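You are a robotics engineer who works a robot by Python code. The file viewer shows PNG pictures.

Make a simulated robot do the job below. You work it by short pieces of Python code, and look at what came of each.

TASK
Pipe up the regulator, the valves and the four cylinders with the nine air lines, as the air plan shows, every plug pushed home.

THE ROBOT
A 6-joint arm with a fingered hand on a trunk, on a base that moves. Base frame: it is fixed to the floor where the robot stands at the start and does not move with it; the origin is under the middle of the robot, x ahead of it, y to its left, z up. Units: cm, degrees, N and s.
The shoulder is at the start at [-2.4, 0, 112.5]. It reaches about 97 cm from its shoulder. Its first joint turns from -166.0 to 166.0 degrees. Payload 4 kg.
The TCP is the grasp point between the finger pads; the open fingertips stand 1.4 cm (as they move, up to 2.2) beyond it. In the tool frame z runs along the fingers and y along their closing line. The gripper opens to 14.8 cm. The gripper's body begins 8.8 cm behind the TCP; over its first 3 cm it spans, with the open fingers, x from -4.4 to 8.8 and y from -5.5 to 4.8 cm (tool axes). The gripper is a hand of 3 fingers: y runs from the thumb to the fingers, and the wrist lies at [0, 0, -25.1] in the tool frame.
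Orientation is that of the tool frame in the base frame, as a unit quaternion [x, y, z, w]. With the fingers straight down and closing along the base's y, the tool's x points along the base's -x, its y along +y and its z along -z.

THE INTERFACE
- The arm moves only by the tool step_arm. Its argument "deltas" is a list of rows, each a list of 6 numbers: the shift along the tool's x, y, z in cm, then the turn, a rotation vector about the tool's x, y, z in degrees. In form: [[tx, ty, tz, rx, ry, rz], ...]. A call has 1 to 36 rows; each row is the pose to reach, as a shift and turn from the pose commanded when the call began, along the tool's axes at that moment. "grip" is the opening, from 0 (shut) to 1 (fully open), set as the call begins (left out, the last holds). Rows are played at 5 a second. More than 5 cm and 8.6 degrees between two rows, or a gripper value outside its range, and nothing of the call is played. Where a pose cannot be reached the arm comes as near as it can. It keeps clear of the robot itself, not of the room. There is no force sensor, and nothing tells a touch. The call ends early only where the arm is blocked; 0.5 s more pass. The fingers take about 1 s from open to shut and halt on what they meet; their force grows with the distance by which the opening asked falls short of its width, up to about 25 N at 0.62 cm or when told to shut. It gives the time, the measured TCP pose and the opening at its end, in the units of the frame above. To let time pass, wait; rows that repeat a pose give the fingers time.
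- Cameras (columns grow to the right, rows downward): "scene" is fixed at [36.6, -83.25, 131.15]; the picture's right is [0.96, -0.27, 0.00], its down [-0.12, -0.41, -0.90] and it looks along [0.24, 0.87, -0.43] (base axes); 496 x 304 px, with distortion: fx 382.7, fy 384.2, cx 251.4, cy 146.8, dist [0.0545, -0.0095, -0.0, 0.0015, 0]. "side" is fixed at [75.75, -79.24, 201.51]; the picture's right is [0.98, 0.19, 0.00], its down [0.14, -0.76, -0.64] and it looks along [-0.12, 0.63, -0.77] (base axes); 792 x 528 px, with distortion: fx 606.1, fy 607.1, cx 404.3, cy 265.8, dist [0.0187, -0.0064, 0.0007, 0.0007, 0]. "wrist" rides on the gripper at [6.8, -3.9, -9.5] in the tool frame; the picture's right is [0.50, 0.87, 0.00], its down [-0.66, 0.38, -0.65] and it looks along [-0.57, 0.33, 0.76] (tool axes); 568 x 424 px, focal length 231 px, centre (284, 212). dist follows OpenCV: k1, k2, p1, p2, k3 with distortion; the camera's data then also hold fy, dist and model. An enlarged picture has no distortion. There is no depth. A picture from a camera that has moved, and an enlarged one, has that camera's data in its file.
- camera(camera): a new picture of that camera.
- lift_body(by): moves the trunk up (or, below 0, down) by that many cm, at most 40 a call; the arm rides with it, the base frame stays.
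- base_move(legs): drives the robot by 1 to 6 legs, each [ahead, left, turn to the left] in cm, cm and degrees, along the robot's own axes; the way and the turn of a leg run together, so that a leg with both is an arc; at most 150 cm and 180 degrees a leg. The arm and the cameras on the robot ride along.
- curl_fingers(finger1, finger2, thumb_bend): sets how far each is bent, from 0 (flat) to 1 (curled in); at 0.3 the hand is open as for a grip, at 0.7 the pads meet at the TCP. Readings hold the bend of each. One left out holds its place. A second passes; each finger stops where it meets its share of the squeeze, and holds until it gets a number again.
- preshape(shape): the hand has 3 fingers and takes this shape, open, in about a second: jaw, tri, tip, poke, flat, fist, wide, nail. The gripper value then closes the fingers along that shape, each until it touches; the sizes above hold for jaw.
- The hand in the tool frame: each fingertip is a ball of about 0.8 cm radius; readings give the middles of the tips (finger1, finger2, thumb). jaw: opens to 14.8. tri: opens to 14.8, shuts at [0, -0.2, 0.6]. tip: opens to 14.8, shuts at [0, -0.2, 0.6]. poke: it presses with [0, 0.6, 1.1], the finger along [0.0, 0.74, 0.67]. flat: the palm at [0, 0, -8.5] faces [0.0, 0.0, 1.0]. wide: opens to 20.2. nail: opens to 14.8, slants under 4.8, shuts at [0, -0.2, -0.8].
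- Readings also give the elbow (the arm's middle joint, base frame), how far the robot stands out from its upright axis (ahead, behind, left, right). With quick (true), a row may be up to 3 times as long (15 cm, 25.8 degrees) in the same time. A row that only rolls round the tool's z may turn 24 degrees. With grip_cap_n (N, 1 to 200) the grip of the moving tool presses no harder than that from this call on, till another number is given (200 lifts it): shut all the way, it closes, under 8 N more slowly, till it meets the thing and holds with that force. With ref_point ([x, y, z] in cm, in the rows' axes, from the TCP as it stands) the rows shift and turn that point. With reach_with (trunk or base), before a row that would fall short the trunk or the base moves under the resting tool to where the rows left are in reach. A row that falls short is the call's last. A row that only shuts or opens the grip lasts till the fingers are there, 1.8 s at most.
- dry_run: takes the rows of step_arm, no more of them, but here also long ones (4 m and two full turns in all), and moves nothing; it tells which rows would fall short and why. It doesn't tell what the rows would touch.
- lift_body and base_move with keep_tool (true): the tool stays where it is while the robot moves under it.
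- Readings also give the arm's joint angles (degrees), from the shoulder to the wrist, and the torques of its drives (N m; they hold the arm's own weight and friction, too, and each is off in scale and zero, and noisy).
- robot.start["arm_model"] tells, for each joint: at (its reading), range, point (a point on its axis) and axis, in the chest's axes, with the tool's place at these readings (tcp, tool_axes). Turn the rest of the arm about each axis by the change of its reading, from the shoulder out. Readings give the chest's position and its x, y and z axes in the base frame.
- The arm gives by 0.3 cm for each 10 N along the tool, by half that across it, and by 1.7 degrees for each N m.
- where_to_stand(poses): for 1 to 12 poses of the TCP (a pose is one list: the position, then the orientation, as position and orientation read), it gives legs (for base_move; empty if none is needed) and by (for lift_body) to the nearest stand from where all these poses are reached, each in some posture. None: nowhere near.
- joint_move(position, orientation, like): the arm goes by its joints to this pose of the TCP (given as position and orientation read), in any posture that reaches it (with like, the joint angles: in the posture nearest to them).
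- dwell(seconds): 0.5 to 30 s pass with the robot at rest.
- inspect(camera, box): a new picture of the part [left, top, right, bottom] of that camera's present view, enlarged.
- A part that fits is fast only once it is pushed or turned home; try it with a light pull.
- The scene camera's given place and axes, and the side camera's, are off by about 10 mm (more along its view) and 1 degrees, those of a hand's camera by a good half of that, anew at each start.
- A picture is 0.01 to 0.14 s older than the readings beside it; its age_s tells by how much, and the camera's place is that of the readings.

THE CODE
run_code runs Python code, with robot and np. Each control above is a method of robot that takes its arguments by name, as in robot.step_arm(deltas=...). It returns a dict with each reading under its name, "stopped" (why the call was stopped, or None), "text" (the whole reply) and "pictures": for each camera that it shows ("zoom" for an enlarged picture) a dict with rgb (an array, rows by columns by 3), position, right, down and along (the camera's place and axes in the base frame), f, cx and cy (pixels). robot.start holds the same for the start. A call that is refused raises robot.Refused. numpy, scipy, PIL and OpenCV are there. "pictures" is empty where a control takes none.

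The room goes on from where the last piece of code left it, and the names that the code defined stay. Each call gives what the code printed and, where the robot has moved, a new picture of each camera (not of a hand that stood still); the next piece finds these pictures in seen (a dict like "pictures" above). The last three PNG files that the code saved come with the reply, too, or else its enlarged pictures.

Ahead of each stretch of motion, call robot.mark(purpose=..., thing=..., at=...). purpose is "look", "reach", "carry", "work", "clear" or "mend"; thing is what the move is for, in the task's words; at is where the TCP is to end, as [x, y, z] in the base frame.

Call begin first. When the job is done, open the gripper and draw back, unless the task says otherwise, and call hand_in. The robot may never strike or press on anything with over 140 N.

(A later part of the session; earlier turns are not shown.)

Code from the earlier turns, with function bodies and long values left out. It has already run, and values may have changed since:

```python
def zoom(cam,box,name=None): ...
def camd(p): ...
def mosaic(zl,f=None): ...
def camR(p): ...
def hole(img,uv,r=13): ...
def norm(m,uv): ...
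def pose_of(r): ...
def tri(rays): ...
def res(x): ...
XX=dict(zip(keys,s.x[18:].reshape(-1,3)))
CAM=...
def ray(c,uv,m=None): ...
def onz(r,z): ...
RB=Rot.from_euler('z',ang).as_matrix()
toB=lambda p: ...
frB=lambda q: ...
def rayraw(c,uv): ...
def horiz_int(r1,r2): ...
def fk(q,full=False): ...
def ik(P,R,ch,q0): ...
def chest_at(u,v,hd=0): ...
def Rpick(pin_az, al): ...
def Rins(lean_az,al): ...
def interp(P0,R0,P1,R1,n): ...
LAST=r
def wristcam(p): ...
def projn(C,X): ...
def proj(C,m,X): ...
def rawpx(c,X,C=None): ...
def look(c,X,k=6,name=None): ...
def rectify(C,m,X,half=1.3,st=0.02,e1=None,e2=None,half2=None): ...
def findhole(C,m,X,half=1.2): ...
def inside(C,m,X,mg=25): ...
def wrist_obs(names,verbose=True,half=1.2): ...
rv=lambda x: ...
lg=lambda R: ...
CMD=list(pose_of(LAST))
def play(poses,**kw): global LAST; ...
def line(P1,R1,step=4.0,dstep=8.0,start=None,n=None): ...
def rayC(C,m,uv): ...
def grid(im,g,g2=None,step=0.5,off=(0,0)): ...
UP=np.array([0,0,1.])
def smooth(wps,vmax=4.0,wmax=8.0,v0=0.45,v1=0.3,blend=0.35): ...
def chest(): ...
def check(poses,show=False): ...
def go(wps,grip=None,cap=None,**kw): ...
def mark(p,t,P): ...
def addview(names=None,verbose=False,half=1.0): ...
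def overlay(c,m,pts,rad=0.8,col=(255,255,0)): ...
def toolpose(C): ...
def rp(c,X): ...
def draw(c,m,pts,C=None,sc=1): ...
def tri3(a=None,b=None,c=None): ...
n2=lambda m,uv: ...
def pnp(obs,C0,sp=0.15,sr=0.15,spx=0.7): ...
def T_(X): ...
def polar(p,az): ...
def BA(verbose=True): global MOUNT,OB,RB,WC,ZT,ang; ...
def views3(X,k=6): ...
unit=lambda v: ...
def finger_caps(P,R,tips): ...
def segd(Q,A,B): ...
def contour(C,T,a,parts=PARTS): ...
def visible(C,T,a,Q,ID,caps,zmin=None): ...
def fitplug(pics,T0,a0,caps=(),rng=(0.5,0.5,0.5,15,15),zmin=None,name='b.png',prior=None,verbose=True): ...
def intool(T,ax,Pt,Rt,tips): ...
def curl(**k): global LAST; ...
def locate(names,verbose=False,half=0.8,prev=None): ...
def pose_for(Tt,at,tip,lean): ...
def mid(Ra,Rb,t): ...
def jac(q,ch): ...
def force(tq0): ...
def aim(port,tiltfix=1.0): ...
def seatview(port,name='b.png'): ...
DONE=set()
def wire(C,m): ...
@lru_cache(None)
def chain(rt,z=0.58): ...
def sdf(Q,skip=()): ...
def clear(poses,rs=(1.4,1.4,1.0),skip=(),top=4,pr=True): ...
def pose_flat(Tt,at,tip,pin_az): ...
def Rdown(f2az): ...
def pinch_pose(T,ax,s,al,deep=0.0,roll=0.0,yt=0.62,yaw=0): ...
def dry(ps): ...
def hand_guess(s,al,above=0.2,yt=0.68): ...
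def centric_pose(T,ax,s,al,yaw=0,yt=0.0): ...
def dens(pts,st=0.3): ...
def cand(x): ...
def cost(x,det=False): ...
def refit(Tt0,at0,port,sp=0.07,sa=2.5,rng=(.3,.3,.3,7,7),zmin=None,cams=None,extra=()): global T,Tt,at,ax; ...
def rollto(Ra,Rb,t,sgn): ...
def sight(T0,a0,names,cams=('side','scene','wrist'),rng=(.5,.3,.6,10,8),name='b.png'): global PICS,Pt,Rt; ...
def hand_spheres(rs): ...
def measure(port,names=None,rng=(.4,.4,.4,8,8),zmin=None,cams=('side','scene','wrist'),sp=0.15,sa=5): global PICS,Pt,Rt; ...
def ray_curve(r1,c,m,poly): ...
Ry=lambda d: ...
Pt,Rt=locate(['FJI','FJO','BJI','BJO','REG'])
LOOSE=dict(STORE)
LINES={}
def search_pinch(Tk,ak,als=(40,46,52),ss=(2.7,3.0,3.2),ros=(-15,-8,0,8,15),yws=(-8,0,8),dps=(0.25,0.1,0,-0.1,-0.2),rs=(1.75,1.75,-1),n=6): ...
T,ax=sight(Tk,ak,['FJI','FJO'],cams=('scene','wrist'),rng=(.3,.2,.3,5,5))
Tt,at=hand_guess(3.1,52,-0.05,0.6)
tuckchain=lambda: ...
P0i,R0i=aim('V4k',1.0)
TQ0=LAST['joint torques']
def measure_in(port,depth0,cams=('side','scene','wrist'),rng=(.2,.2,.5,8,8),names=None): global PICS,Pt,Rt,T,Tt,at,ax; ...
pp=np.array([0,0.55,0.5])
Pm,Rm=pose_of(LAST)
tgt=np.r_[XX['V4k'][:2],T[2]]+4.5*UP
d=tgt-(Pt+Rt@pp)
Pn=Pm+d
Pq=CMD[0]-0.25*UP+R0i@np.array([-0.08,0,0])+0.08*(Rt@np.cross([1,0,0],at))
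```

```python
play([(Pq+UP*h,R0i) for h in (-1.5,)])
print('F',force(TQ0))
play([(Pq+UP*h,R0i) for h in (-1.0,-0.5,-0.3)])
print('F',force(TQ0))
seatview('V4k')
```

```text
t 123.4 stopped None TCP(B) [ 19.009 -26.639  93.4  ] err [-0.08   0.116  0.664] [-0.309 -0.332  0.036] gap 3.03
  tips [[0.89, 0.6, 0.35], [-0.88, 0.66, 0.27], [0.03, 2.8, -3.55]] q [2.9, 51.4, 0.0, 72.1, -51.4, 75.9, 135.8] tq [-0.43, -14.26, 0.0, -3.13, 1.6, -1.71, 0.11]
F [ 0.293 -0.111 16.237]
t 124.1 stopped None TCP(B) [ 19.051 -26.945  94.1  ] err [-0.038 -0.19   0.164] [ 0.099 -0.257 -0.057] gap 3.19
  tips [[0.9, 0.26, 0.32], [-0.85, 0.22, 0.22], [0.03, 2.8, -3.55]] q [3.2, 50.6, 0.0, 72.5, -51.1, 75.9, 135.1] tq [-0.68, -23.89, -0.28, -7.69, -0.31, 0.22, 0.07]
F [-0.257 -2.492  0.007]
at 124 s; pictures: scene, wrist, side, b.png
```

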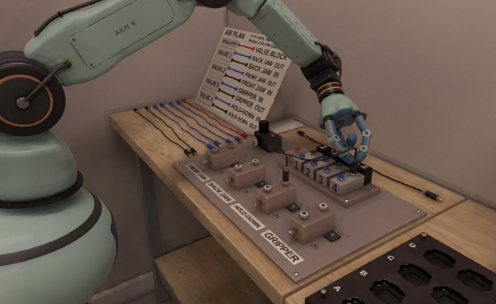

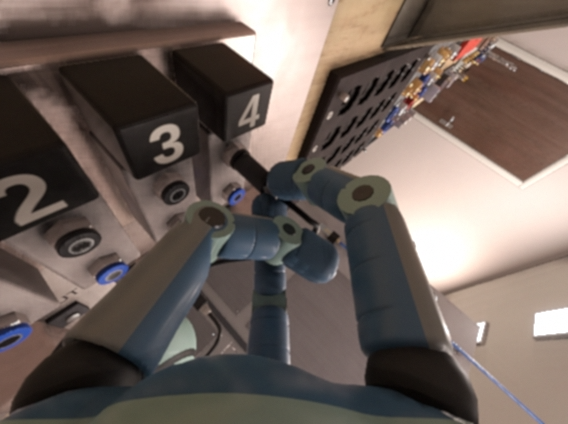

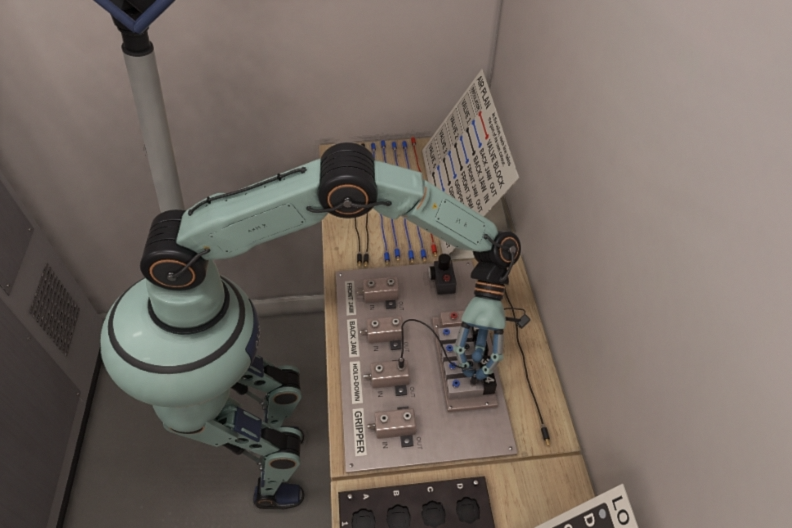

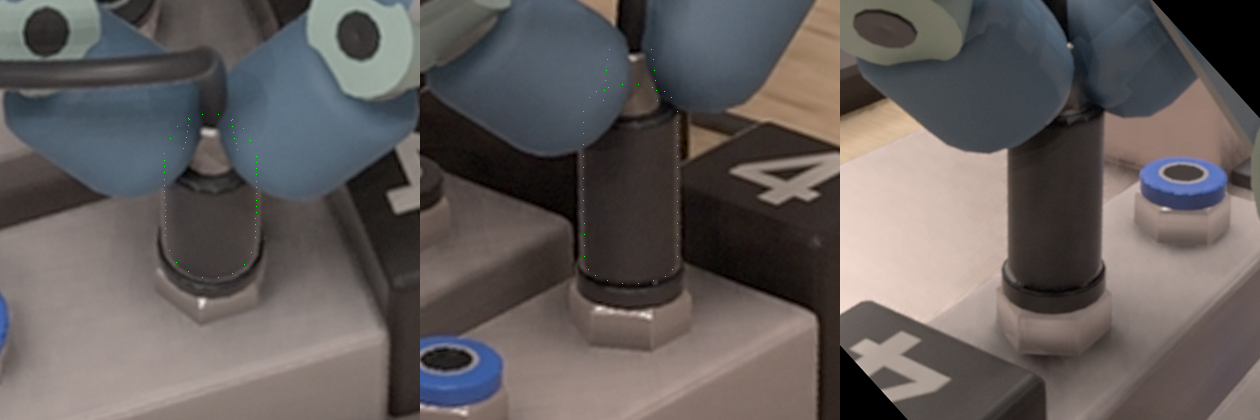

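```python
DONE.add('V4k')
X=frB([11,-23,97])
a=look('side',X,3.2,'a.png');b=look('scene',X,3.2,'b.png');c=zoom('wrist',[142,106,426,424],'c.png')
PA,PB,PC=a,b,c
print(a['rgb'].shape,b['rgb'].shape,c['rgb'].shape)
```

```text
(524, 792, 3) (305, 496, 3) (424, 568, 3)
at 124 s; pictures: a.png, b.png, c.png
```

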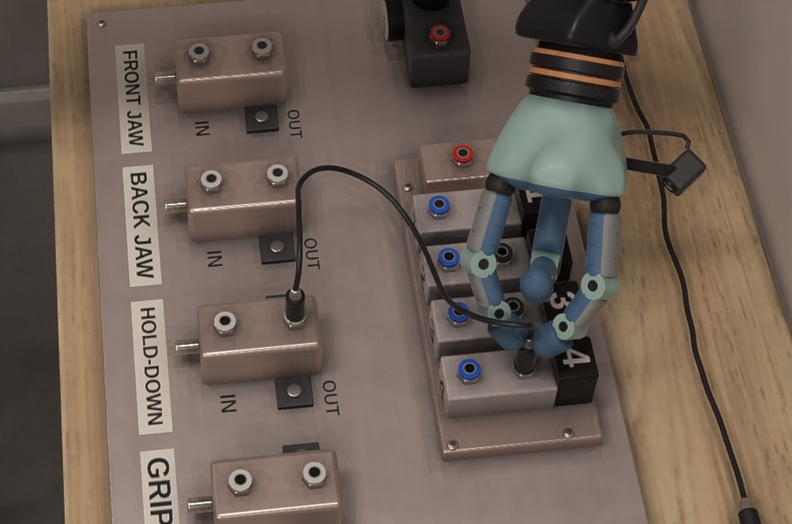

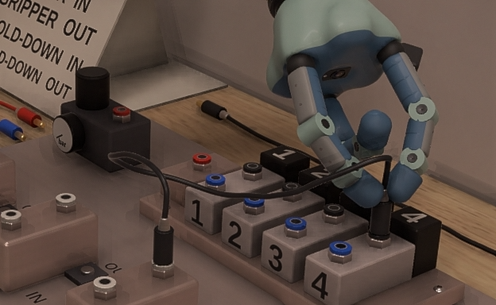

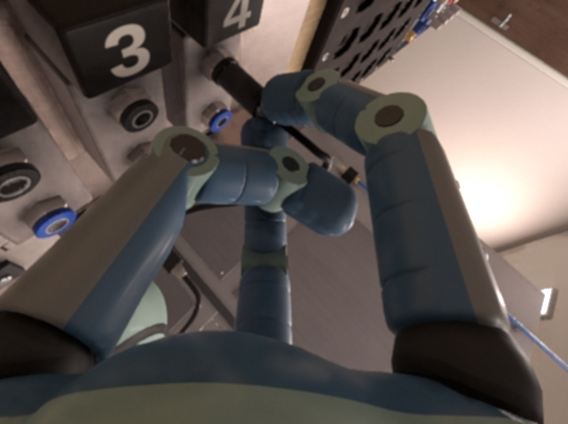

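```python
poly=[(386,195),(388,172),(385,158),(360,163),(320,180),(270,196),(230,194),(180,178),(150,166),(120,163),(111,157),(125,154),(150,166),(163,190),(165,220)]
for uv in [(528,335),(530,325),(500,322),(470,316),(445,295),(425,255),(400,210),(365,180),(330,167),(305,177),(298,215),(297,285)]:
    print(uv,ray_curve(rayC(CAM['side'],PA,uv),'scene',PB,poly))
print('tips',[toB(CMD[0]+CMD[1]@np.array(t)) for t in LAST['fingertips']])
print(CMD[1].T@RB)
```

```text
(528, 335) (array([ 18.606, -28.034,  95.3  ]), np.float64(0.2142190879277412))
(530, 325) (array([ 18.701, -27.791,  96.1  ]), np.float64(0.2882361002523219))
(500, 322) (array([ 16.739, -27.826,  96.9  ]), np.float64(0.18376706104383156))
(470, 316) (array([ 15.148, -26.592,  95.8  ]), np.float64(0.28733904728225523))
(445, 295) (array([ 14.156, -23.693,  93.65 ]), np.float64(0.3035253901511241))
(425, 255) (array([ 13.593, -19.469,  91.8  ]), np.float64(0.46737074521363536))
(400, 210) (array([ 12.477, -15.624,  91.55 ]), np.float64(0.3178634007803957))
(365, 180) (array([ 10.305, -13.716,  92.7  ]), np.float64(0.15807869453761053))
(330, 167) (array([  7.935, -13.386,  94.15 ]), np.float64(0.2606233488485004))
(305, 177) (array([  6.116, -14.51 ,  94.9  ]), np.float64(0.46982451705252415))
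(298, 215) (array([  5.202, -18.587,  96.7  ]), np.float64(0.2535567621030542))
(297, 285) (array([  4.722, -22.436,  94.5  ]), np.float64(0.2587212865097483))
tips [array([ 19.779, -27.462,  93.994]), array([ 18.184, -26.736,  93.929]), array([ 19.288, -25.663,  98.319])]
[[ 0.932 -0.359  0.054]
 [-0.26  -0.556  0.789]
 [-0.254 -0.749 -0.612]]
at 124 s; pictures: none, as the robot has not moved
```

```python
LINES['k1']=dens([(18.9,-27.6,94.1),(18.7,-27.8,96.1),(16.74,-27.83,96.9),(15.15,-26.6,95.8),(14.16,-23.7,93.65),(13.6,-19.5,91.8),(12.48,-15.6,91.55),(10.3,-13.7,92.7),(7.9,-13.4,94.15),(6.1,-14.5,95.2),(5.2,-18.6,96.7),(4.7,-21.5,96.0),(4.6,-22.4,94.1)],0.4)
def getloose(k):
    t,a=LOOSE[k];return frB(t),RB@a
for k in ('b2','b1'):
    Tk,ak=getloose(k);sv=LOOSE.pop(k)
    print(k)
    for al in (46,50,54):
        for s_ in (3.0,3.2):
            P,R=pinch_pose(Tk,ak,s_,al,-0.2,0,0.65,0);print(al,s_,end=' ');clear([(P,R)],(1.75,1.75,-1))
    LOOSE[k]=sv
Tt_,at_=hand_guess(3.0,50,0.15)
for lean in (-90,-105,-120,-135,-150):
    ps=[pose_for(Tt_,at_,XX['V4b']+h*UP,lean) for h in (0.9,-0.8)]
    print(lean,end=' ');clear(ps,(1.4,1.4,-1));print('   ik',ik(ps[1][0],ps[1][1],chest(),np.array([0,50,0,70,50,70,-130.])))
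```

```text
b2
46 3.0 clear: f1d-looseb1 -0.26 @0 | f1dT-table -0.23 @0 | f2d-looseb3 0.13 @0 | f2d-looseb4 2.62 @0
46 3.2 clear: f1dT-table -0.24 @0 | f1d-looseb1 -0.13 @0 | f2d-looseb3 0.25 @0 | f2d-looseb4 2.70 @0
50 3.0 clear: f1d-looseb1 -0.25 @0 | f1dT-table -0.23 @0 | f2d-looseb3 0.15 @0 | f2d-looseb4 2.63 @0
50 3.2 clear: f1dT-table -0.23 @0 | f1d-looseb1 -0.11 @0 | f2d-looseb3 0.26 @0 | f2d-looseb4 2.71 @0
54 3.0 clear: f1d-looseb1 -0.23 @0 | f1dT-table -0.22 @0 | f2d-looseb3 0.17 @0 | f2d-looseb4 2.64 @0
54 3.2 clear: f1dT-table -0.22 @0 | f1d-looseb1 -0.10 @0 | f2d-looseb3 0.27 @0 | f2d-looseb4 2.71 @0
b1
46 3.0 clear: f2d-looseb2 -1.04 @0 | f1dT-table -0.23 @0 | f1d-loosek3 0.71 @0 | f2m-looseb3 2.02 @0
46 3.2 clear: f2d-looseb2 -0.94 @0 | f1dT-table -0.24 @0 | f1d-loosek3 0.76 @0 | f2m-looseb3 2.08 @0
50 3.0 clear: f2d-looseb2 -0.97 @0 | f1dT-table -0.22 @0 | f1d-loosek3 0.73 @0 | f2m-looseb3 2.05 @0
50 3.2 clear: f2d-looseb2 -0.89 @0 | f1dT-table -0.23 @0 | f1d-loosek3 0.78 @0 | f2m-looseb3 2.11 @0
54 3.0 clear: f2d-looseb2 -0.90 @0 | f1dT-table -0.21 @0 | f1d-loosek3 0.76 @0 | f2m-looseb3 2.08 @0
54 3.2 clear: f2d-looseb2 -0.84 @0 | f1dT-table -0.22 @0 | f1d-loosek3 0.80 @0 | f2m-looseb3 2.14 @0
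-90 clear: f2d-linek1 -0.68 @0 | f2d-plugV4k -0.05 @1 | f2dT-portV4b 1.42 @1 | f2dT-portV4k 1.93 @1
   ik (array([  39.498,   61.487,    0.   ,   53.34 ,   40.594,   96.536, -139.877]), np.float64(1.9954439791070853e-06))
-105 clear: f2d-linek1 -0.04 @0 | f2d-plugV4k 0.58 @1 | f2dT-portV4b 1.42 @1 | f2dT-portV4k 1.99 @1
   ik (array([  41.987,   53.975,    0.   ,   70.008,   48.024,   83.918, -138.155]), np.float64(7.189116858855195e-07))
-120 clear: f1dT-linek1 0.29 @0 | f2d-plugV4k 1.09 @1 | f1dT-portV4b 1.42 @1 | f2dT-portV4k 2.11 @1
   ik (array([  43.669,   47.534,    0.   ,   84.539,   57.238,   72.313, -137.714]), np.float64(9.909566166936455e-07))
-135 clear: f1d-linek1 -0.03 @0 | f1dT-portV4b 1.42 @1 | f2d-plugV4k 1.51 @1 | f2dT-portV4k 2.30 @1
   ik (array([  44.236,   41.841,    0.   ,   97.57 ,   69.041,   61.658, -139.053]), np.float64(1.7708486017687602e-06))
-150 clear: f1d-linek1 -0.43 @0 | f2dT-portV4b 1.42 @1 | f2dT-plugV4k 1.85 @1 | f1dT-V4 2.36 @1
   ik (array([  43.292,   36.866,    0.   ,  109.095,   84.519,   52.277, -142.701]), np.float64(2.7831064101500814e-06))
at 124 s; pictures: none, as the robot has not moved
```

```python
Tk,ak=getloose('b2');sv=LOOSE.pop('b2')
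Pp,Rp=pinch_pose(Tk,ak,3.1,50,-0.2,0,0.65,0);Pp=Pp+RB@[0.1,0,0]
Ra=CMD[1].copy();P0=CMD[0].copy()
wps=[(P0-3.5*Ra[:,2]+0.5*UP,Ra),
     (frB([18,-17,102]),rollto(Ra,Rp,0.2,-1)),
     (frB([13,-5,103]),rollto(Ra,Rp,0.5,-1)),
     (frB([9,7,99]),rollto(Ra,Rp,0.8,-1)),
     (Pp+2.2*UP,Rp)]
ps=smooth(wps);print(check(ps));clear(ps[2:],(1.85,1.85,-1),top=6)
```

```text
rows 28 ik err 0.00 min [-37.  32.   0.  71. -50.  71. -29.] max [  2.  50.   0.  92. -37.  82. 134.] end [-37.  46.   0.  90. -37.  71. -29.]
True
clear: f1dT-looseb1 1.36 @25 | f2dT-looseb3 1.53 @25 | f1dT-table 1.94 @25 | f2d-looseb4 3.40 @25 | f1d-loosek3 4.43 @25 | f1dT-linek1 4.56 @0
at 124 s; pictures: none, as the robot has not moved
```

```python
mark('clear','black line plug in V4 black',wps[0][0])
curl(finger1=0.645,finger2=0.645)
mark('reach','blue line, near plug',Pp)
play(ps)
T,ax=sight(Tk,ak,['FJI','FJO','REG','BJI','BJO','VB'])
```

```text
t 125.4 None bend [0.64, 0.64, 0.99] tips [[1.69, 0.92, 0.61], [-1.63, 0.86, 0.61], [0.03, 2.8, -3.55]] err [-0.043 -0.105  0.024] tq [0.87, -23.98, -0.07, -6.82, -0.66, 0.42, 0.1]
t 131.5 stopped None TCP(B) [ 7.528 13.038 88.89 ] err [ 0.041 -0.155  0.026] [-0.157  0.031 -0.259] gap 3.23
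  tips [[1.69, 0.92, 0.61], [-1.63, 0.86, 0.61], [-0.03, 2.65, -3.44]] q [-37.2, 45.6, 0.0, 89.9, -37.3, 71.4, -28.8] tq [-1.4, -20.9, -0.05, -6.36, -0.29, 0.42, 0.13]
seen ['REG', 'VB']
pnp 2 maxerr 0.23 bad []
true-cmd [ 0.043 -0.154  0.029] [-0.24   0.08  -0.234]
fit x [-0.004 -0.009  0.018  0.199  0.12 ] score [0.4, 0.42, 0.31] n [78, 74, 49] tip(B) [ 7.379 10.273 85.644] axis(B) [ 0.003  1.    -0.001]
at 131 s; pictures: scene, wrist, side, b.png
```

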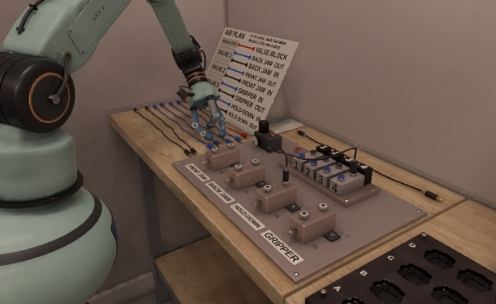

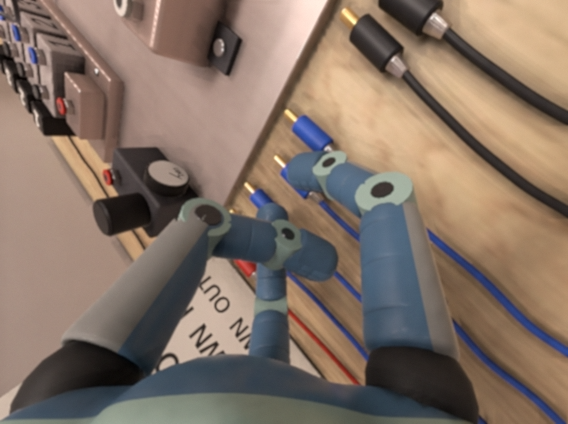

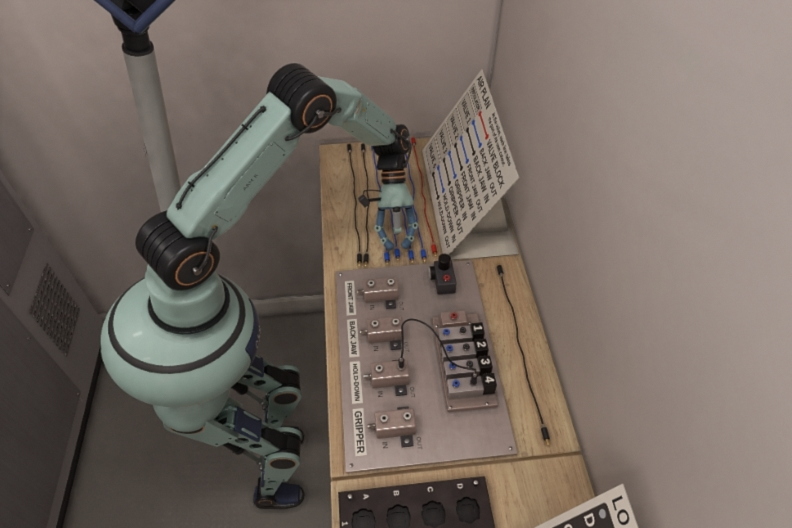

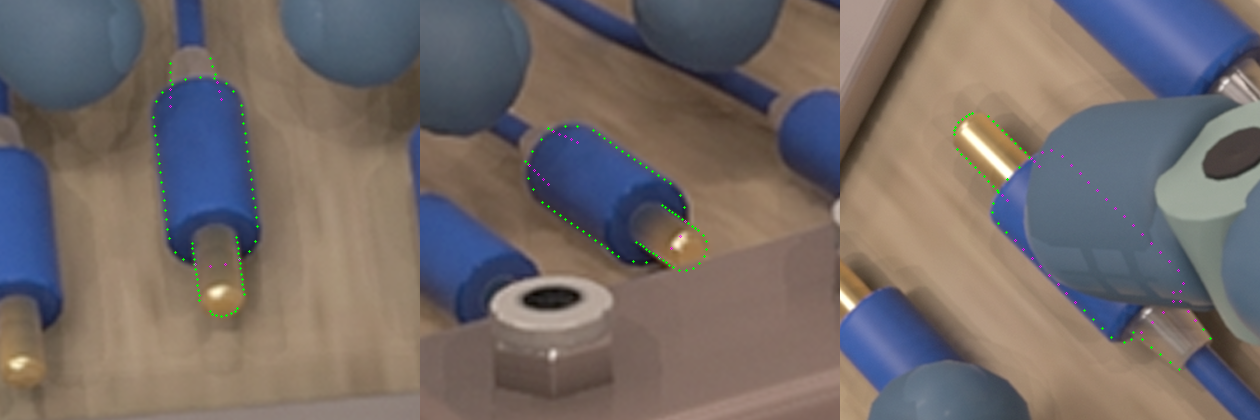

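```python
TQ0=list(LAST['joint torques']);off=Pt-CMD[0]
Tk,ak=T.copy(),ax.copy()
Pp,Rp=pinch_pose(Tk,ak,3.05,50,-0.1,0,0.65,0);Pp=Pp+RB@[0.08,0,0]-off
play([(Pp+UP*h,Rp) for h in (1.3,0.5,0.1,0)])
print('F',force(TQ0))
curl(finger1=0.76,finger2=0.76,thumb_bend=0.98)
print('F',force(TQ0))
Tt,at=hand_guess(3.05,50,0.2)
measure('FJO',names=['REG','VB'])
```

```text
t 132.8 stopped None TCP(B) [ 7.518 13.418 86.95 ] err [0.093 0.104 0.42 ] [-0.293 -0.075 -0.021] gap 3.33
  tips [[1.51, 0.79, 0.54], [-1.61, 0.81, 0.53], [-0.03, 2.65, -3.44]] q [-37.2, 48.2, 0.0, 88.9, -37.6, 70.1, -27.7] tq [-1.04, -16.69, -0.15, -3.74, 0.34, -0.85, 0.03]
F [ 0.352  1.474 10.542]
t 134.1 None bend [0.68, 0.68, 1.0] tips [[1.13, 0.32, 0.49], [-1.19, 0.35, 0.59], [-0.03, 2.65, -3.44]] err [ 0.037 -0.078  0.07 ] tq [-0.98, -21.73, -0.55, -5.45, -0.3, 0.42, 0.1]
F [0.137 0.898 0.761]
seen ['REG']
pnp 1 maxerr 0.05 bad []
true-cmd [ 0.052 -0.037  0.068] [-0.274  0.141 -0.127]
fit x [ 0.128  0.081 -0.403 -0.47   0.067] score [0.39, 0.34, 0.35] n [56, 57, 54] tip(B) [ 7.595 10.018 85.675] axis(B) [-0.003  1.    -0.004]
tip in tool [-0.138 -1.888  2.811] axis [ 0.008  0.765 -0.644] alpha 49.93540446770086
  s 3.19 dist 1.29 x 1.24 above 0.36
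  s 3.13 dist 1.11 x -1.08 above 0.26
  s 7.50 dist 1.86 x 0.05 above 1.86
moved in hand [-0.138 -0.36   0.197] 0.4748180463693956  tip-port [ 2.995 10.018 -5.159] tilt [-0.153 57.295]
at 134 s; pictures: scene, wrist, side, b.png
```

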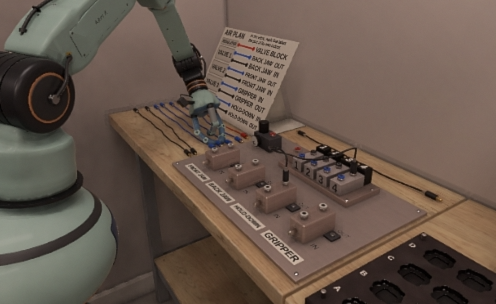

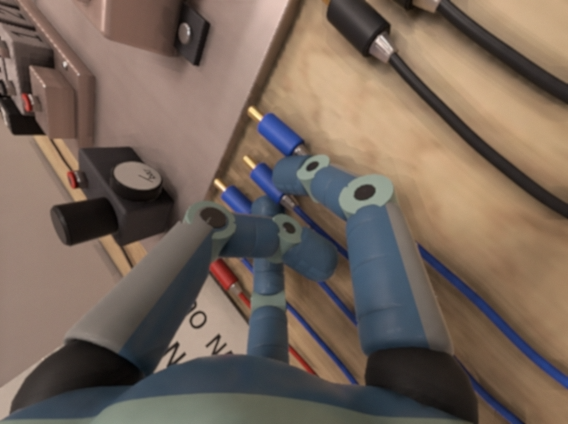

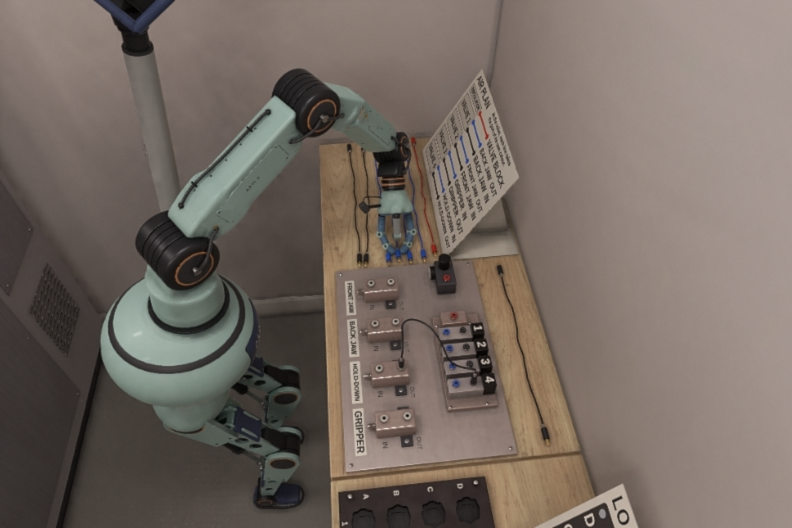

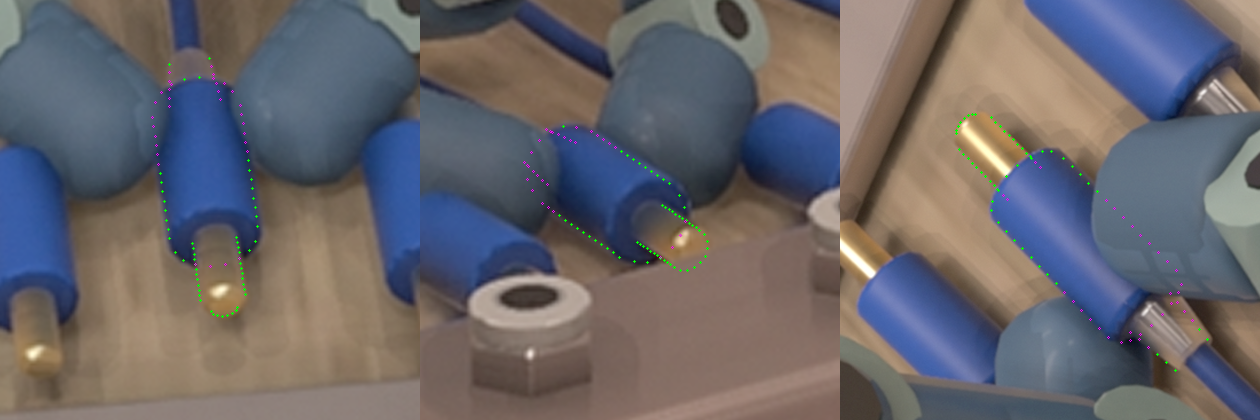

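```python
play([(Pp+UP*h,Rp) for h in (-0.2,-0.4)])
print('F',force(TQ0))
measure('FJO',names=['REG','VB'])
```

```text
t 135.0 stopped None TCP(B) [ 7.459 13.394 86.36 ] err [0.033 0.08  0.23 ] [-0.293 -0.075 -0.021] gap 3.34
  tips [[1.06, 0.19, 0.49], [-1.17, 0.22, 0.49], [-0.03, 2.65, -3.44]] q [-37.2, 48.7, 0.0, 88.9, -37.8, 69.6, -27.3] tq [-0.18, -18.76, 0.06, -3.94, 0.05, -0.02, 0.06]
F [0.691 2.735 6.432]
seen []
true-cmd [0.078 0.009 0.059] [-0.217 -0.085 -0.054]
fit x [-0.055  0.295 -0.045 -0.498  0.678] score [0.38, 0.25, 0.31] n [58, 60, 54] tip(B) [ 7.585 10.021 85.544] axis(B) [-0.013  1.     0.009]
tip in tool [-0.094 -2.103  2.626] axis [ 0.017  0.758 -0.653] alpha 49.26238081370332
  s 3.15 dist 1.11 x 1.10 above 0.12
  s 3.14 dist 1.13 x -1.13 above 0.10
  s 7.56 dist 1.49 x -0.06 above 1.49
moved in hand [ 0.043 -0.215 -0.185] 0.8411519796038871  tip-port [ 2.985 10.02  -5.291] tilt [-0.725 57.289]
at 135 s; pictures: scene, wrist, side, b.png
```

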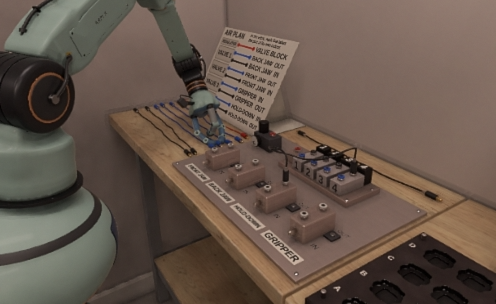

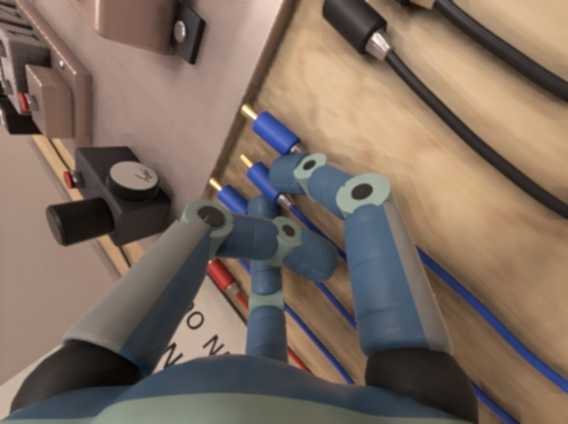

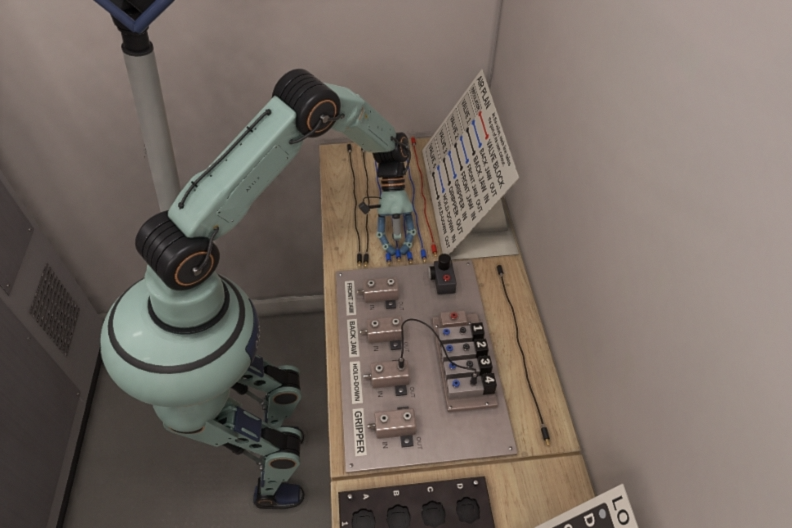

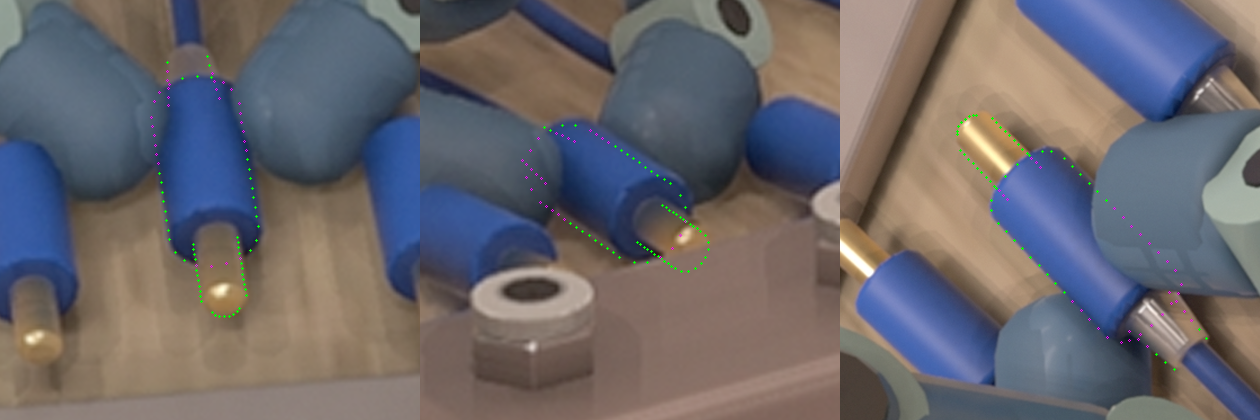

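```python
Tt_,at_=hand_guess(3.1,50,0.15)
Ph,Rh=pose_for(Tt_,at_,XX['V4b']+0.9*UP,-118)
mark('carry','blue line, first plug to V4 blue port',Ph)
play([(Pp+UP*h,Rp) for h in (0.2,1.0,2.0,3.0)])
Tt,at=hand_guess(3.15,50,0.2,0.5)
measure('FJO',names=['REG','VB','V1b','V1k'],sp=0.25)
```

```text
t 136.2 stopped None TCP(B) [ 7.44 13.4  89.6 ] err [0.014 0.086 0.07 ] [-0.17   0.016 -0.054] gap 3.55
  tips [[1.1, 0.32, 0.47], [-1.19, 0.46, 0.58], [0.01, 2.69, -3.83]] q [-37.4, 45.1, 0.0, 89.8, -37.0, 72.0, -29.1] tq [-1.2, -21.76, 0.12, -6.2, -0.41, 0.54, 0.05]
seen ['REG', 'VB', 'V1b', 'V1k']
pnp 4 maxerr 0.28 bad []
true-cmd [ 0.148 -0.114 -0.076] [-0.226  0.042 -0.114]
fit x [ 0.078  0.104 -0.168 -1.978 -0.078] score [0.36, 0.36, 0.32] n [57, 59, 58] tip(B) [ 7.675  9.939 88.669] axis(B) [-0.029  1.    -0.006]
tip in tool [-0.119 -1.981  2.705] axis [ 0.035  0.766 -0.641] alpha 50.10749922793907
  s 3.24 dist 1.13 x 1.11 above 0.24
  s 3.20 dist 1.18 x -1.18 above 0.06
  s 7.78 dist 2.02 x -0.14 above 2.01
moved in hand [-0.119 -0.196  0.027] 1.978711850030658  tip-port [ 3.075  9.939 -2.165] tilt [-1.673 57.27 ]
at 136 s; pictures: scene, wrist, side, b.png
```

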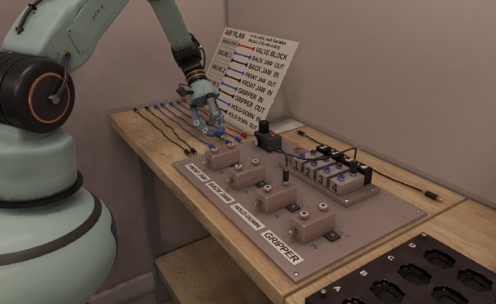

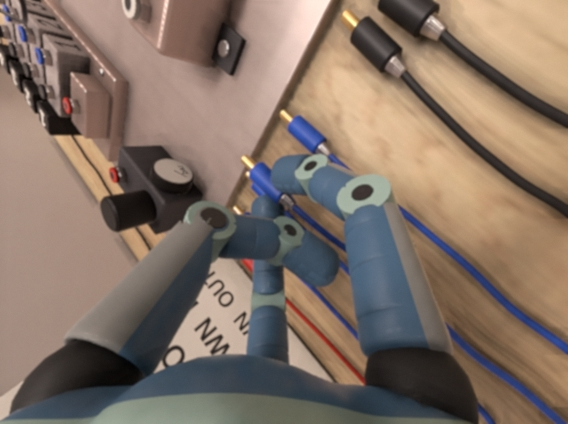

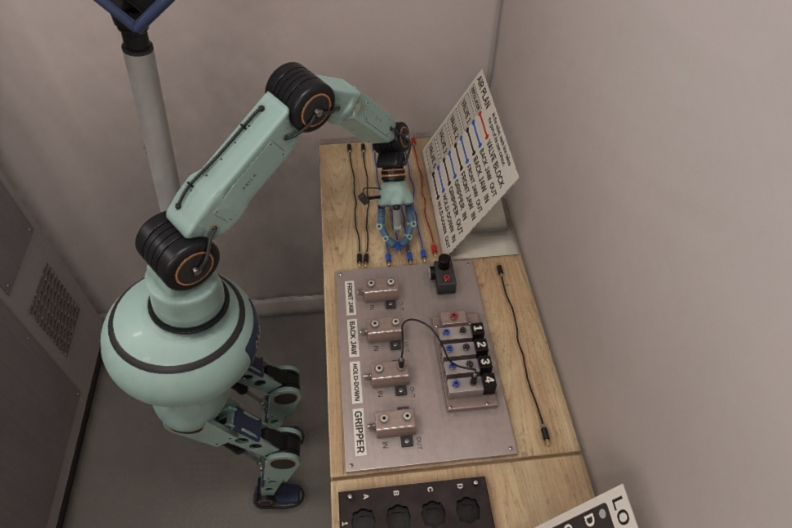

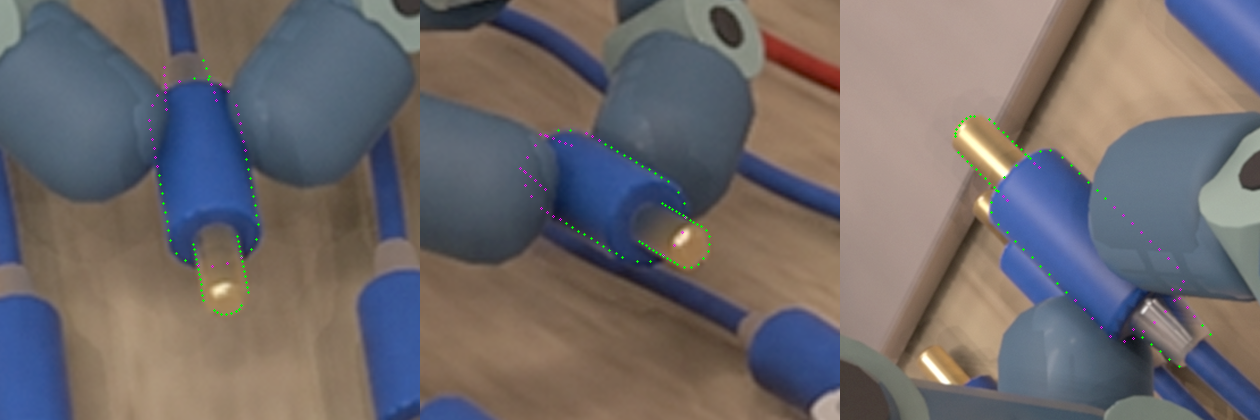

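```python
Ph,Rh=pose_for(Tt,at,XX['V4b']+0.9*UP,-118);Ph=Ph-RB@[0.09,-0.1,0.05]
Ra=CMD[1].copy()
wps=[(frB([7.5,10.5,96]),Ra),(frB([7.7,-4,101]),mid(Ra,Rh,0.25)),(frB([8.5,-21,101.5]),mid(Ra,Rh,0.65)),(frB([11.5,-30.5,99.5]),mid(Ra,Rh,0.95)),(Ph+RB@[-0.8,-2.0,1.0],Rh),(Ph,Rh)]
ps=smooth(wps,vmax=3.2);ok=check(ps);clear(ps,(1.4,1.4,-1),top=5)
print(len(ps))
if ok:
    play(ps[:36])
    if len(ps)>36: play(ps[36:])
    measure('V4b',sp=0.3,sa=8)
```

```text
rows 20 ik err 0.00 min [ -37.   11.    0.   82.  -37.   42. -134.] max [ 46.  46.   0. 114.  56.  77. -30.] end [  44.   46.    0.   83.   56.   75. -134.]
clear: f1dT-linek1 -0.03 @19 | f2d-plugV4k 1.33 @19 | f1dT-looseb1 3.38 @0 | f2dT-portV4b 3.45 @19 | f2dT-looseb3 3.53 @0
20
t 140.6 stopped None TCP(B) [ 14.747 -28.263  94.92 ] err [-0.059 -0.067 -0.118] [-0.221  0.156 -0.109] gap 3.7
  tips [[1.13, -0.1, 0.45], [-1.23, 0.12, 0.47], [0.01, 2.69, -3.83]] q [43.6, 46.0, 0.0, 83.6, 55.4, 74.5, -133.7] tq [1.89, -22.36, -0.27, -7.32, 0.4, 0.46, 0.14]
seen ['V4b', 'V3b', 'V2b', 'V1b', 'V1k']
pnp 5 maxerr 0.21 bad []
true-cmd [-0.055 -0.097 -0.065] [-0.272  0.203 -0.065]
fit x [-0.392 -0.046 -0.312  7.907  1.948] score [0.1, 0.47, 0.38] n [5, 46, 55] tip(B) [ 15.056 -28.171  91.415] axis(B) [0.037 0.141 0.989]
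tip in tool [-0.33  -2.543  2.49 ] axis [ 0.073  0.845 -0.53 ] alpha 57.97317716613008
  s 3.25 dist 1.30 x 1.22 above 0.43
  s 3.25 dist 1.18 x -1.14 above 0.29
  s 7.80 dist 2.58 x -0.23 above 2.56
moved in hand [-0.211 -0.562 -0.215] 8.089097977929507  tip-port [-0.243 -0.57   0.483] tilt [2.13  8.097]
at 141 s; pictures: scene, wrist, side, b.png
```

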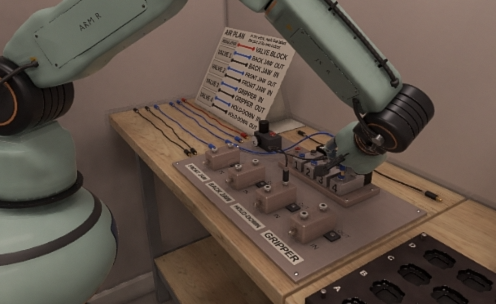

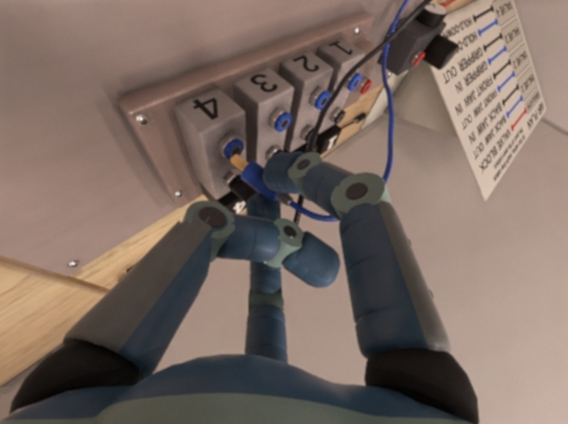

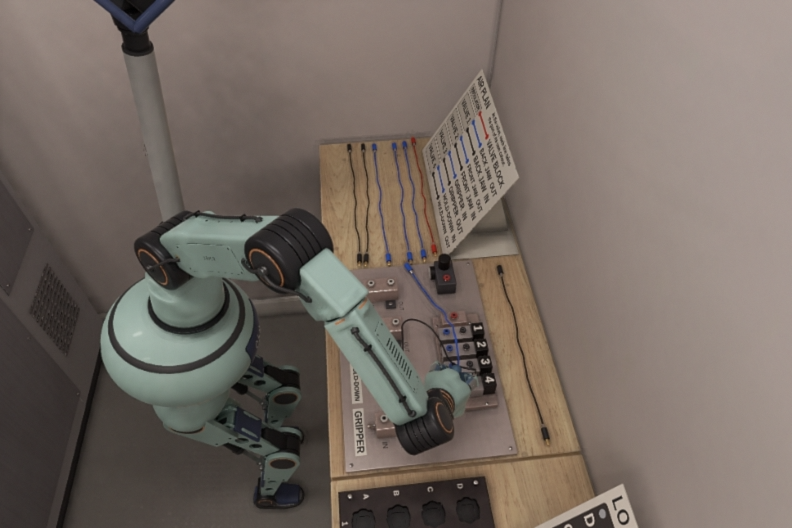

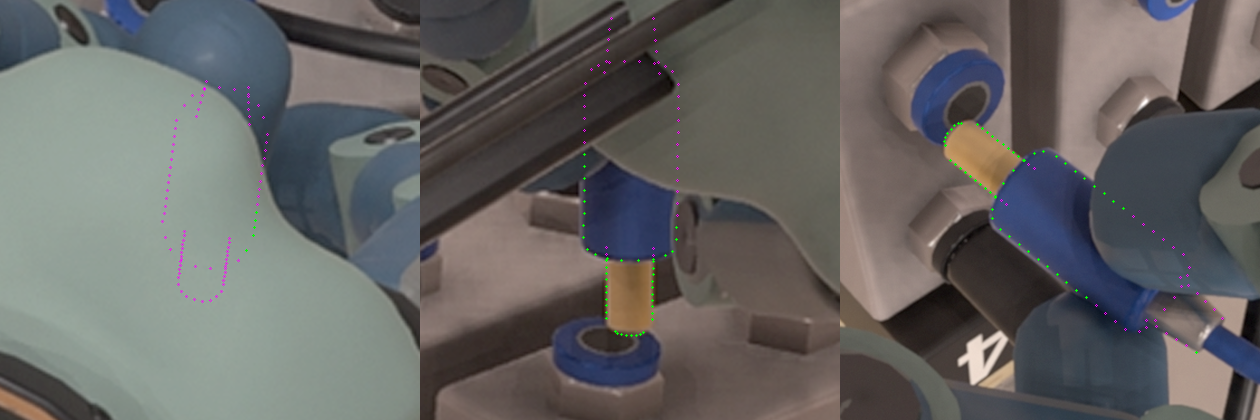

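```python
refit(Tt.copy(),at.copy(),'V4b',sp=0.4,sa=10,cams=('scene','wrist'))
P0i,R0i=aim('V4b');print((P0i-CMD[0])@RB,lg(R0i@CMD[1].T)@RB)
clear([(P0i+UP*h,R0i) for h in (0.3,-0.9)],(1.4,1.4,-1))
```

```text
fit x [ 0.003  0.004 -0.003  0.104  0.131] score [0.47, 0.38] n [46, 55] tip(B) [ 15.057 -28.171  91.412] axis(B) [0.039 0.143 0.989]
tip in tool [-0.331 -2.544  2.492] axis [ 0.072  0.846 -0.528] alpha 58.12484135542274
  s 3.25 dist 1.31 x 1.23 above 0.44
  s 3.26 dist 1.18 x -1.13 above 0.30
  s 7.79 dist 2.60 x -0.22 above 2.59
moved in hand [-0.001 -0.002  0.002] 0.16742499593697244  tip-port [-0.242 -0.57   0.481] tilt [2.261 8.199]
[ 0.099  0.052 -0.534] [ 8.23  -2.269  0.   ]
clear: f1dT-linek1 -0.08 @0 | f2d-plugV4k 1.14 @1 | f2dT-portV4b 2.11 @1 | f2dT-portV4k 2.60 @1
at 141 s; pictures: b.png
```

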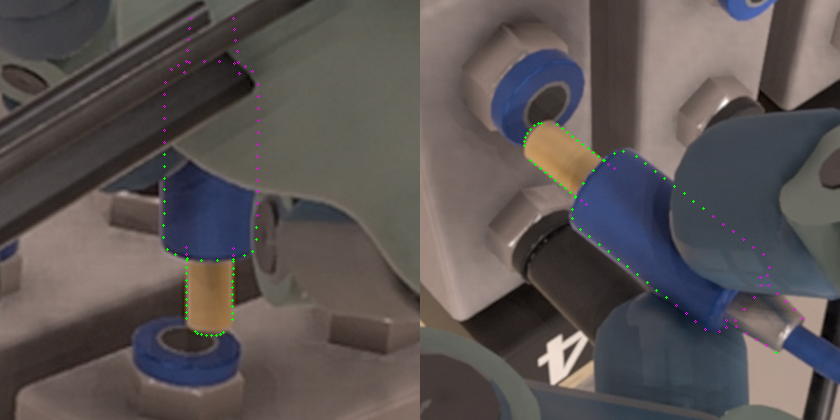

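```python
play([((CMD[0]+P0i+0.4*UP)/2,mid(CMD[1],R0i,0.5)),(P0i+0.25*UP,R0i)])
TQ0=list(LAST['joint torques'])
measure('V4b',sp=0.3,sa=8,cams=('scene','wrist'))
```

```text
t 141.7 stopped None TCP(B) [ 14.931 -28.037  94.77 ] err [0.027 0.106 0.016] [ 0.096  0.106 -0.216] gap 3.7
  tips [[1.13, -0.1, 0.45], [-1.23, 0.12, 0.47], [0.01, 2.69, -3.83]] q [45.1, 50.8, 0.0, 80.1, 59.8, 81.9, -135.1] tq [2.92, -23.28, -0.33, -6.29, 0.56, 0.47, 0.05]
seen ['V4b', 'V3b', 'V3k', 'V2b', 'V2k', 'V1b']
pnp 6 maxerr 0.30 bad []
true-cmd [ 0.009 -0.08   0.052] [0.016 0.152 0.005]
fit x [-0.032  0.019  0.003 -2.985 -0.531] score [0.23, 0.38] n [44, 55] tip(B) [ 15.393 -27.546  91.322] axis(B) [-0.01  -0.057  0.998]
tip in tool [-0.342 -2.518  2.524] axis [ 0.054  0.82  -0.57 ] alpha 55.2264484555248
  s 3.24 dist 1.34 x 1.30 above 0.32
  s 3.29 dist 1.08 x -1.07 above 0.18
  s 7.91 dist 2.24 x -0.08 above 2.24
moved in hand [-0.011  0.027  0.032] 3.028866139699448  tip-port [0.094 0.054 0.391] tilt [-0.589 -3.266]
at 142 s; pictures: scene, wrist, side, b.png
```

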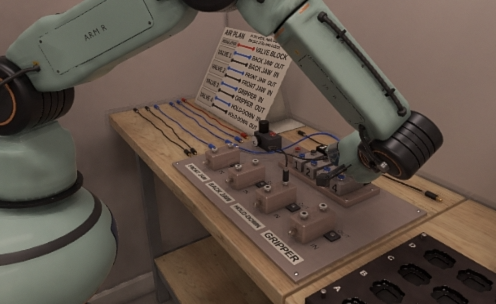

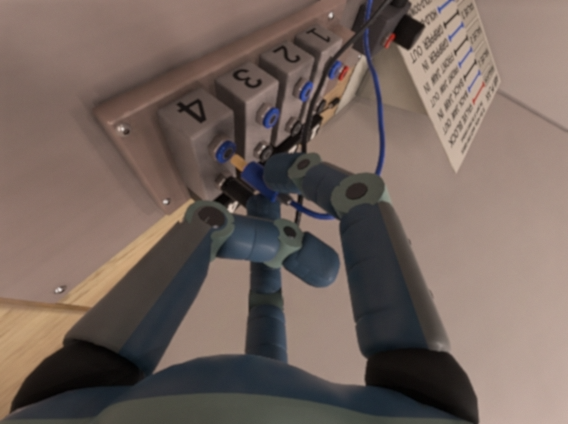

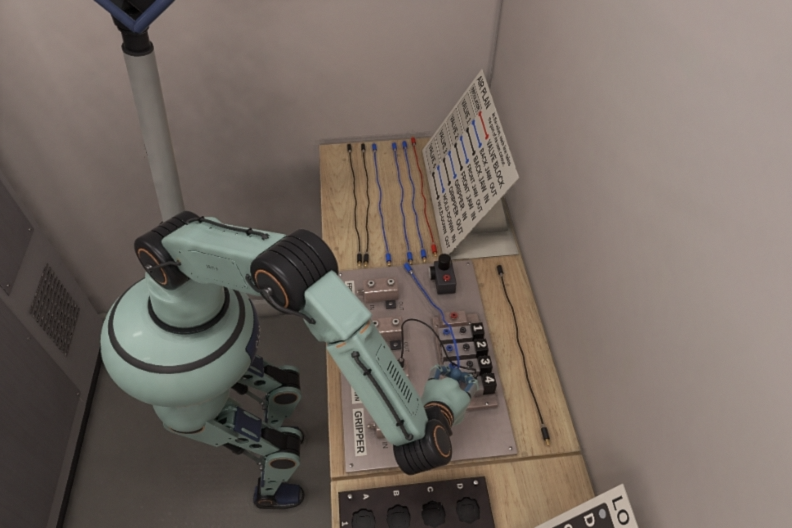

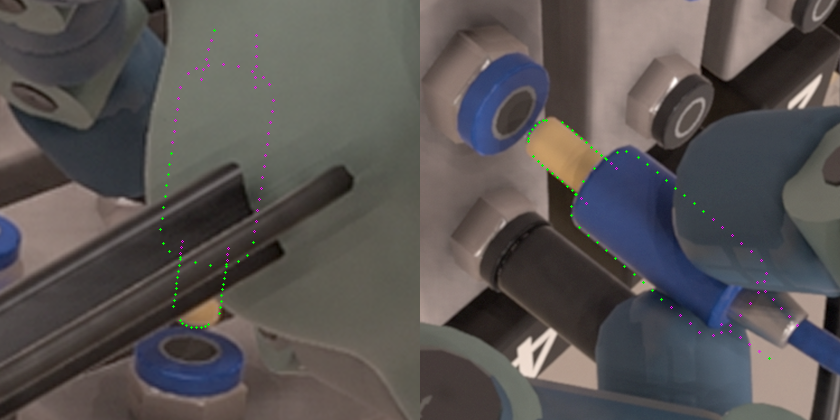

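```python
Tt=np.array([-0.331,-2.544,2.492]);at=unit(np.array([0.072,0.846,-0.528]))
T=Pt+Rt@Tt;ax=Rt@at;print((T-XX['V4b'])@RB,np.degrees(ax@RB))
P0i,R0i=aim('V4b',0)
mark('work','blue line plug into V4 blue port',P0i-1.2*UP)
play([(P0i+UP*h,R0i) for h in (0.15,-0.15,-0.45,-0.7)])
print('F',force(TQ0))
measure_in('V4b',0.5,cams=('wrist',))
```

```text
[0.064 0.024 0.386] [-0.085 -0.273 57.295]
t 143.0 stopped None TCP(B) [ 14.766 -28.269  93.85 ] err [-0.075 -0.101  0.182] [ 0.077  0.053 -0.117] gap 3.64
  tips [[1.13, -0.1, 0.45], [-1.16, 0.14, 0.5], [0.01, 2.69, -3.83]] q [45.1, 51.9, 0.0, 79.7, 60.0, 81.6, -135.8] tq [1.82, -20.18, -0.05, -5.76, 0.04, -0.23, 0.13]
F [-0.898 -1.053  4.891]
seen ['V3b', 'V2b', 'V1b']
pnp 3 maxerr 0.09 bad []
true-cmd [-0.03  -0.178  0.189] [ 0.059  0.062 -0.034]
fit x [ 0.     0.064 -0.022 -0.731  5.154] score [0.38] n [34] tip(B) [ 15.255 -27.585  90.414] axis(B) [ 0.09  -0.013  0.996]
tip in tool [-0.265 -2.462  2.548] axis [-0.012  0.868 -0.496] alpha 60.27000518585567
  s 3.07 dist 1.57 x 1.43 above 0.65
  s 3.29 dist 0.98 x -0.85 above 0.49
  s 7.63 dist 3.01 x 0.37 above 2.98
tip-port [-0.044  0.015 -0.517] tilt [ 5.133 -0.728]
at 143 s; pictures: scene, wrist, side, b.png
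```

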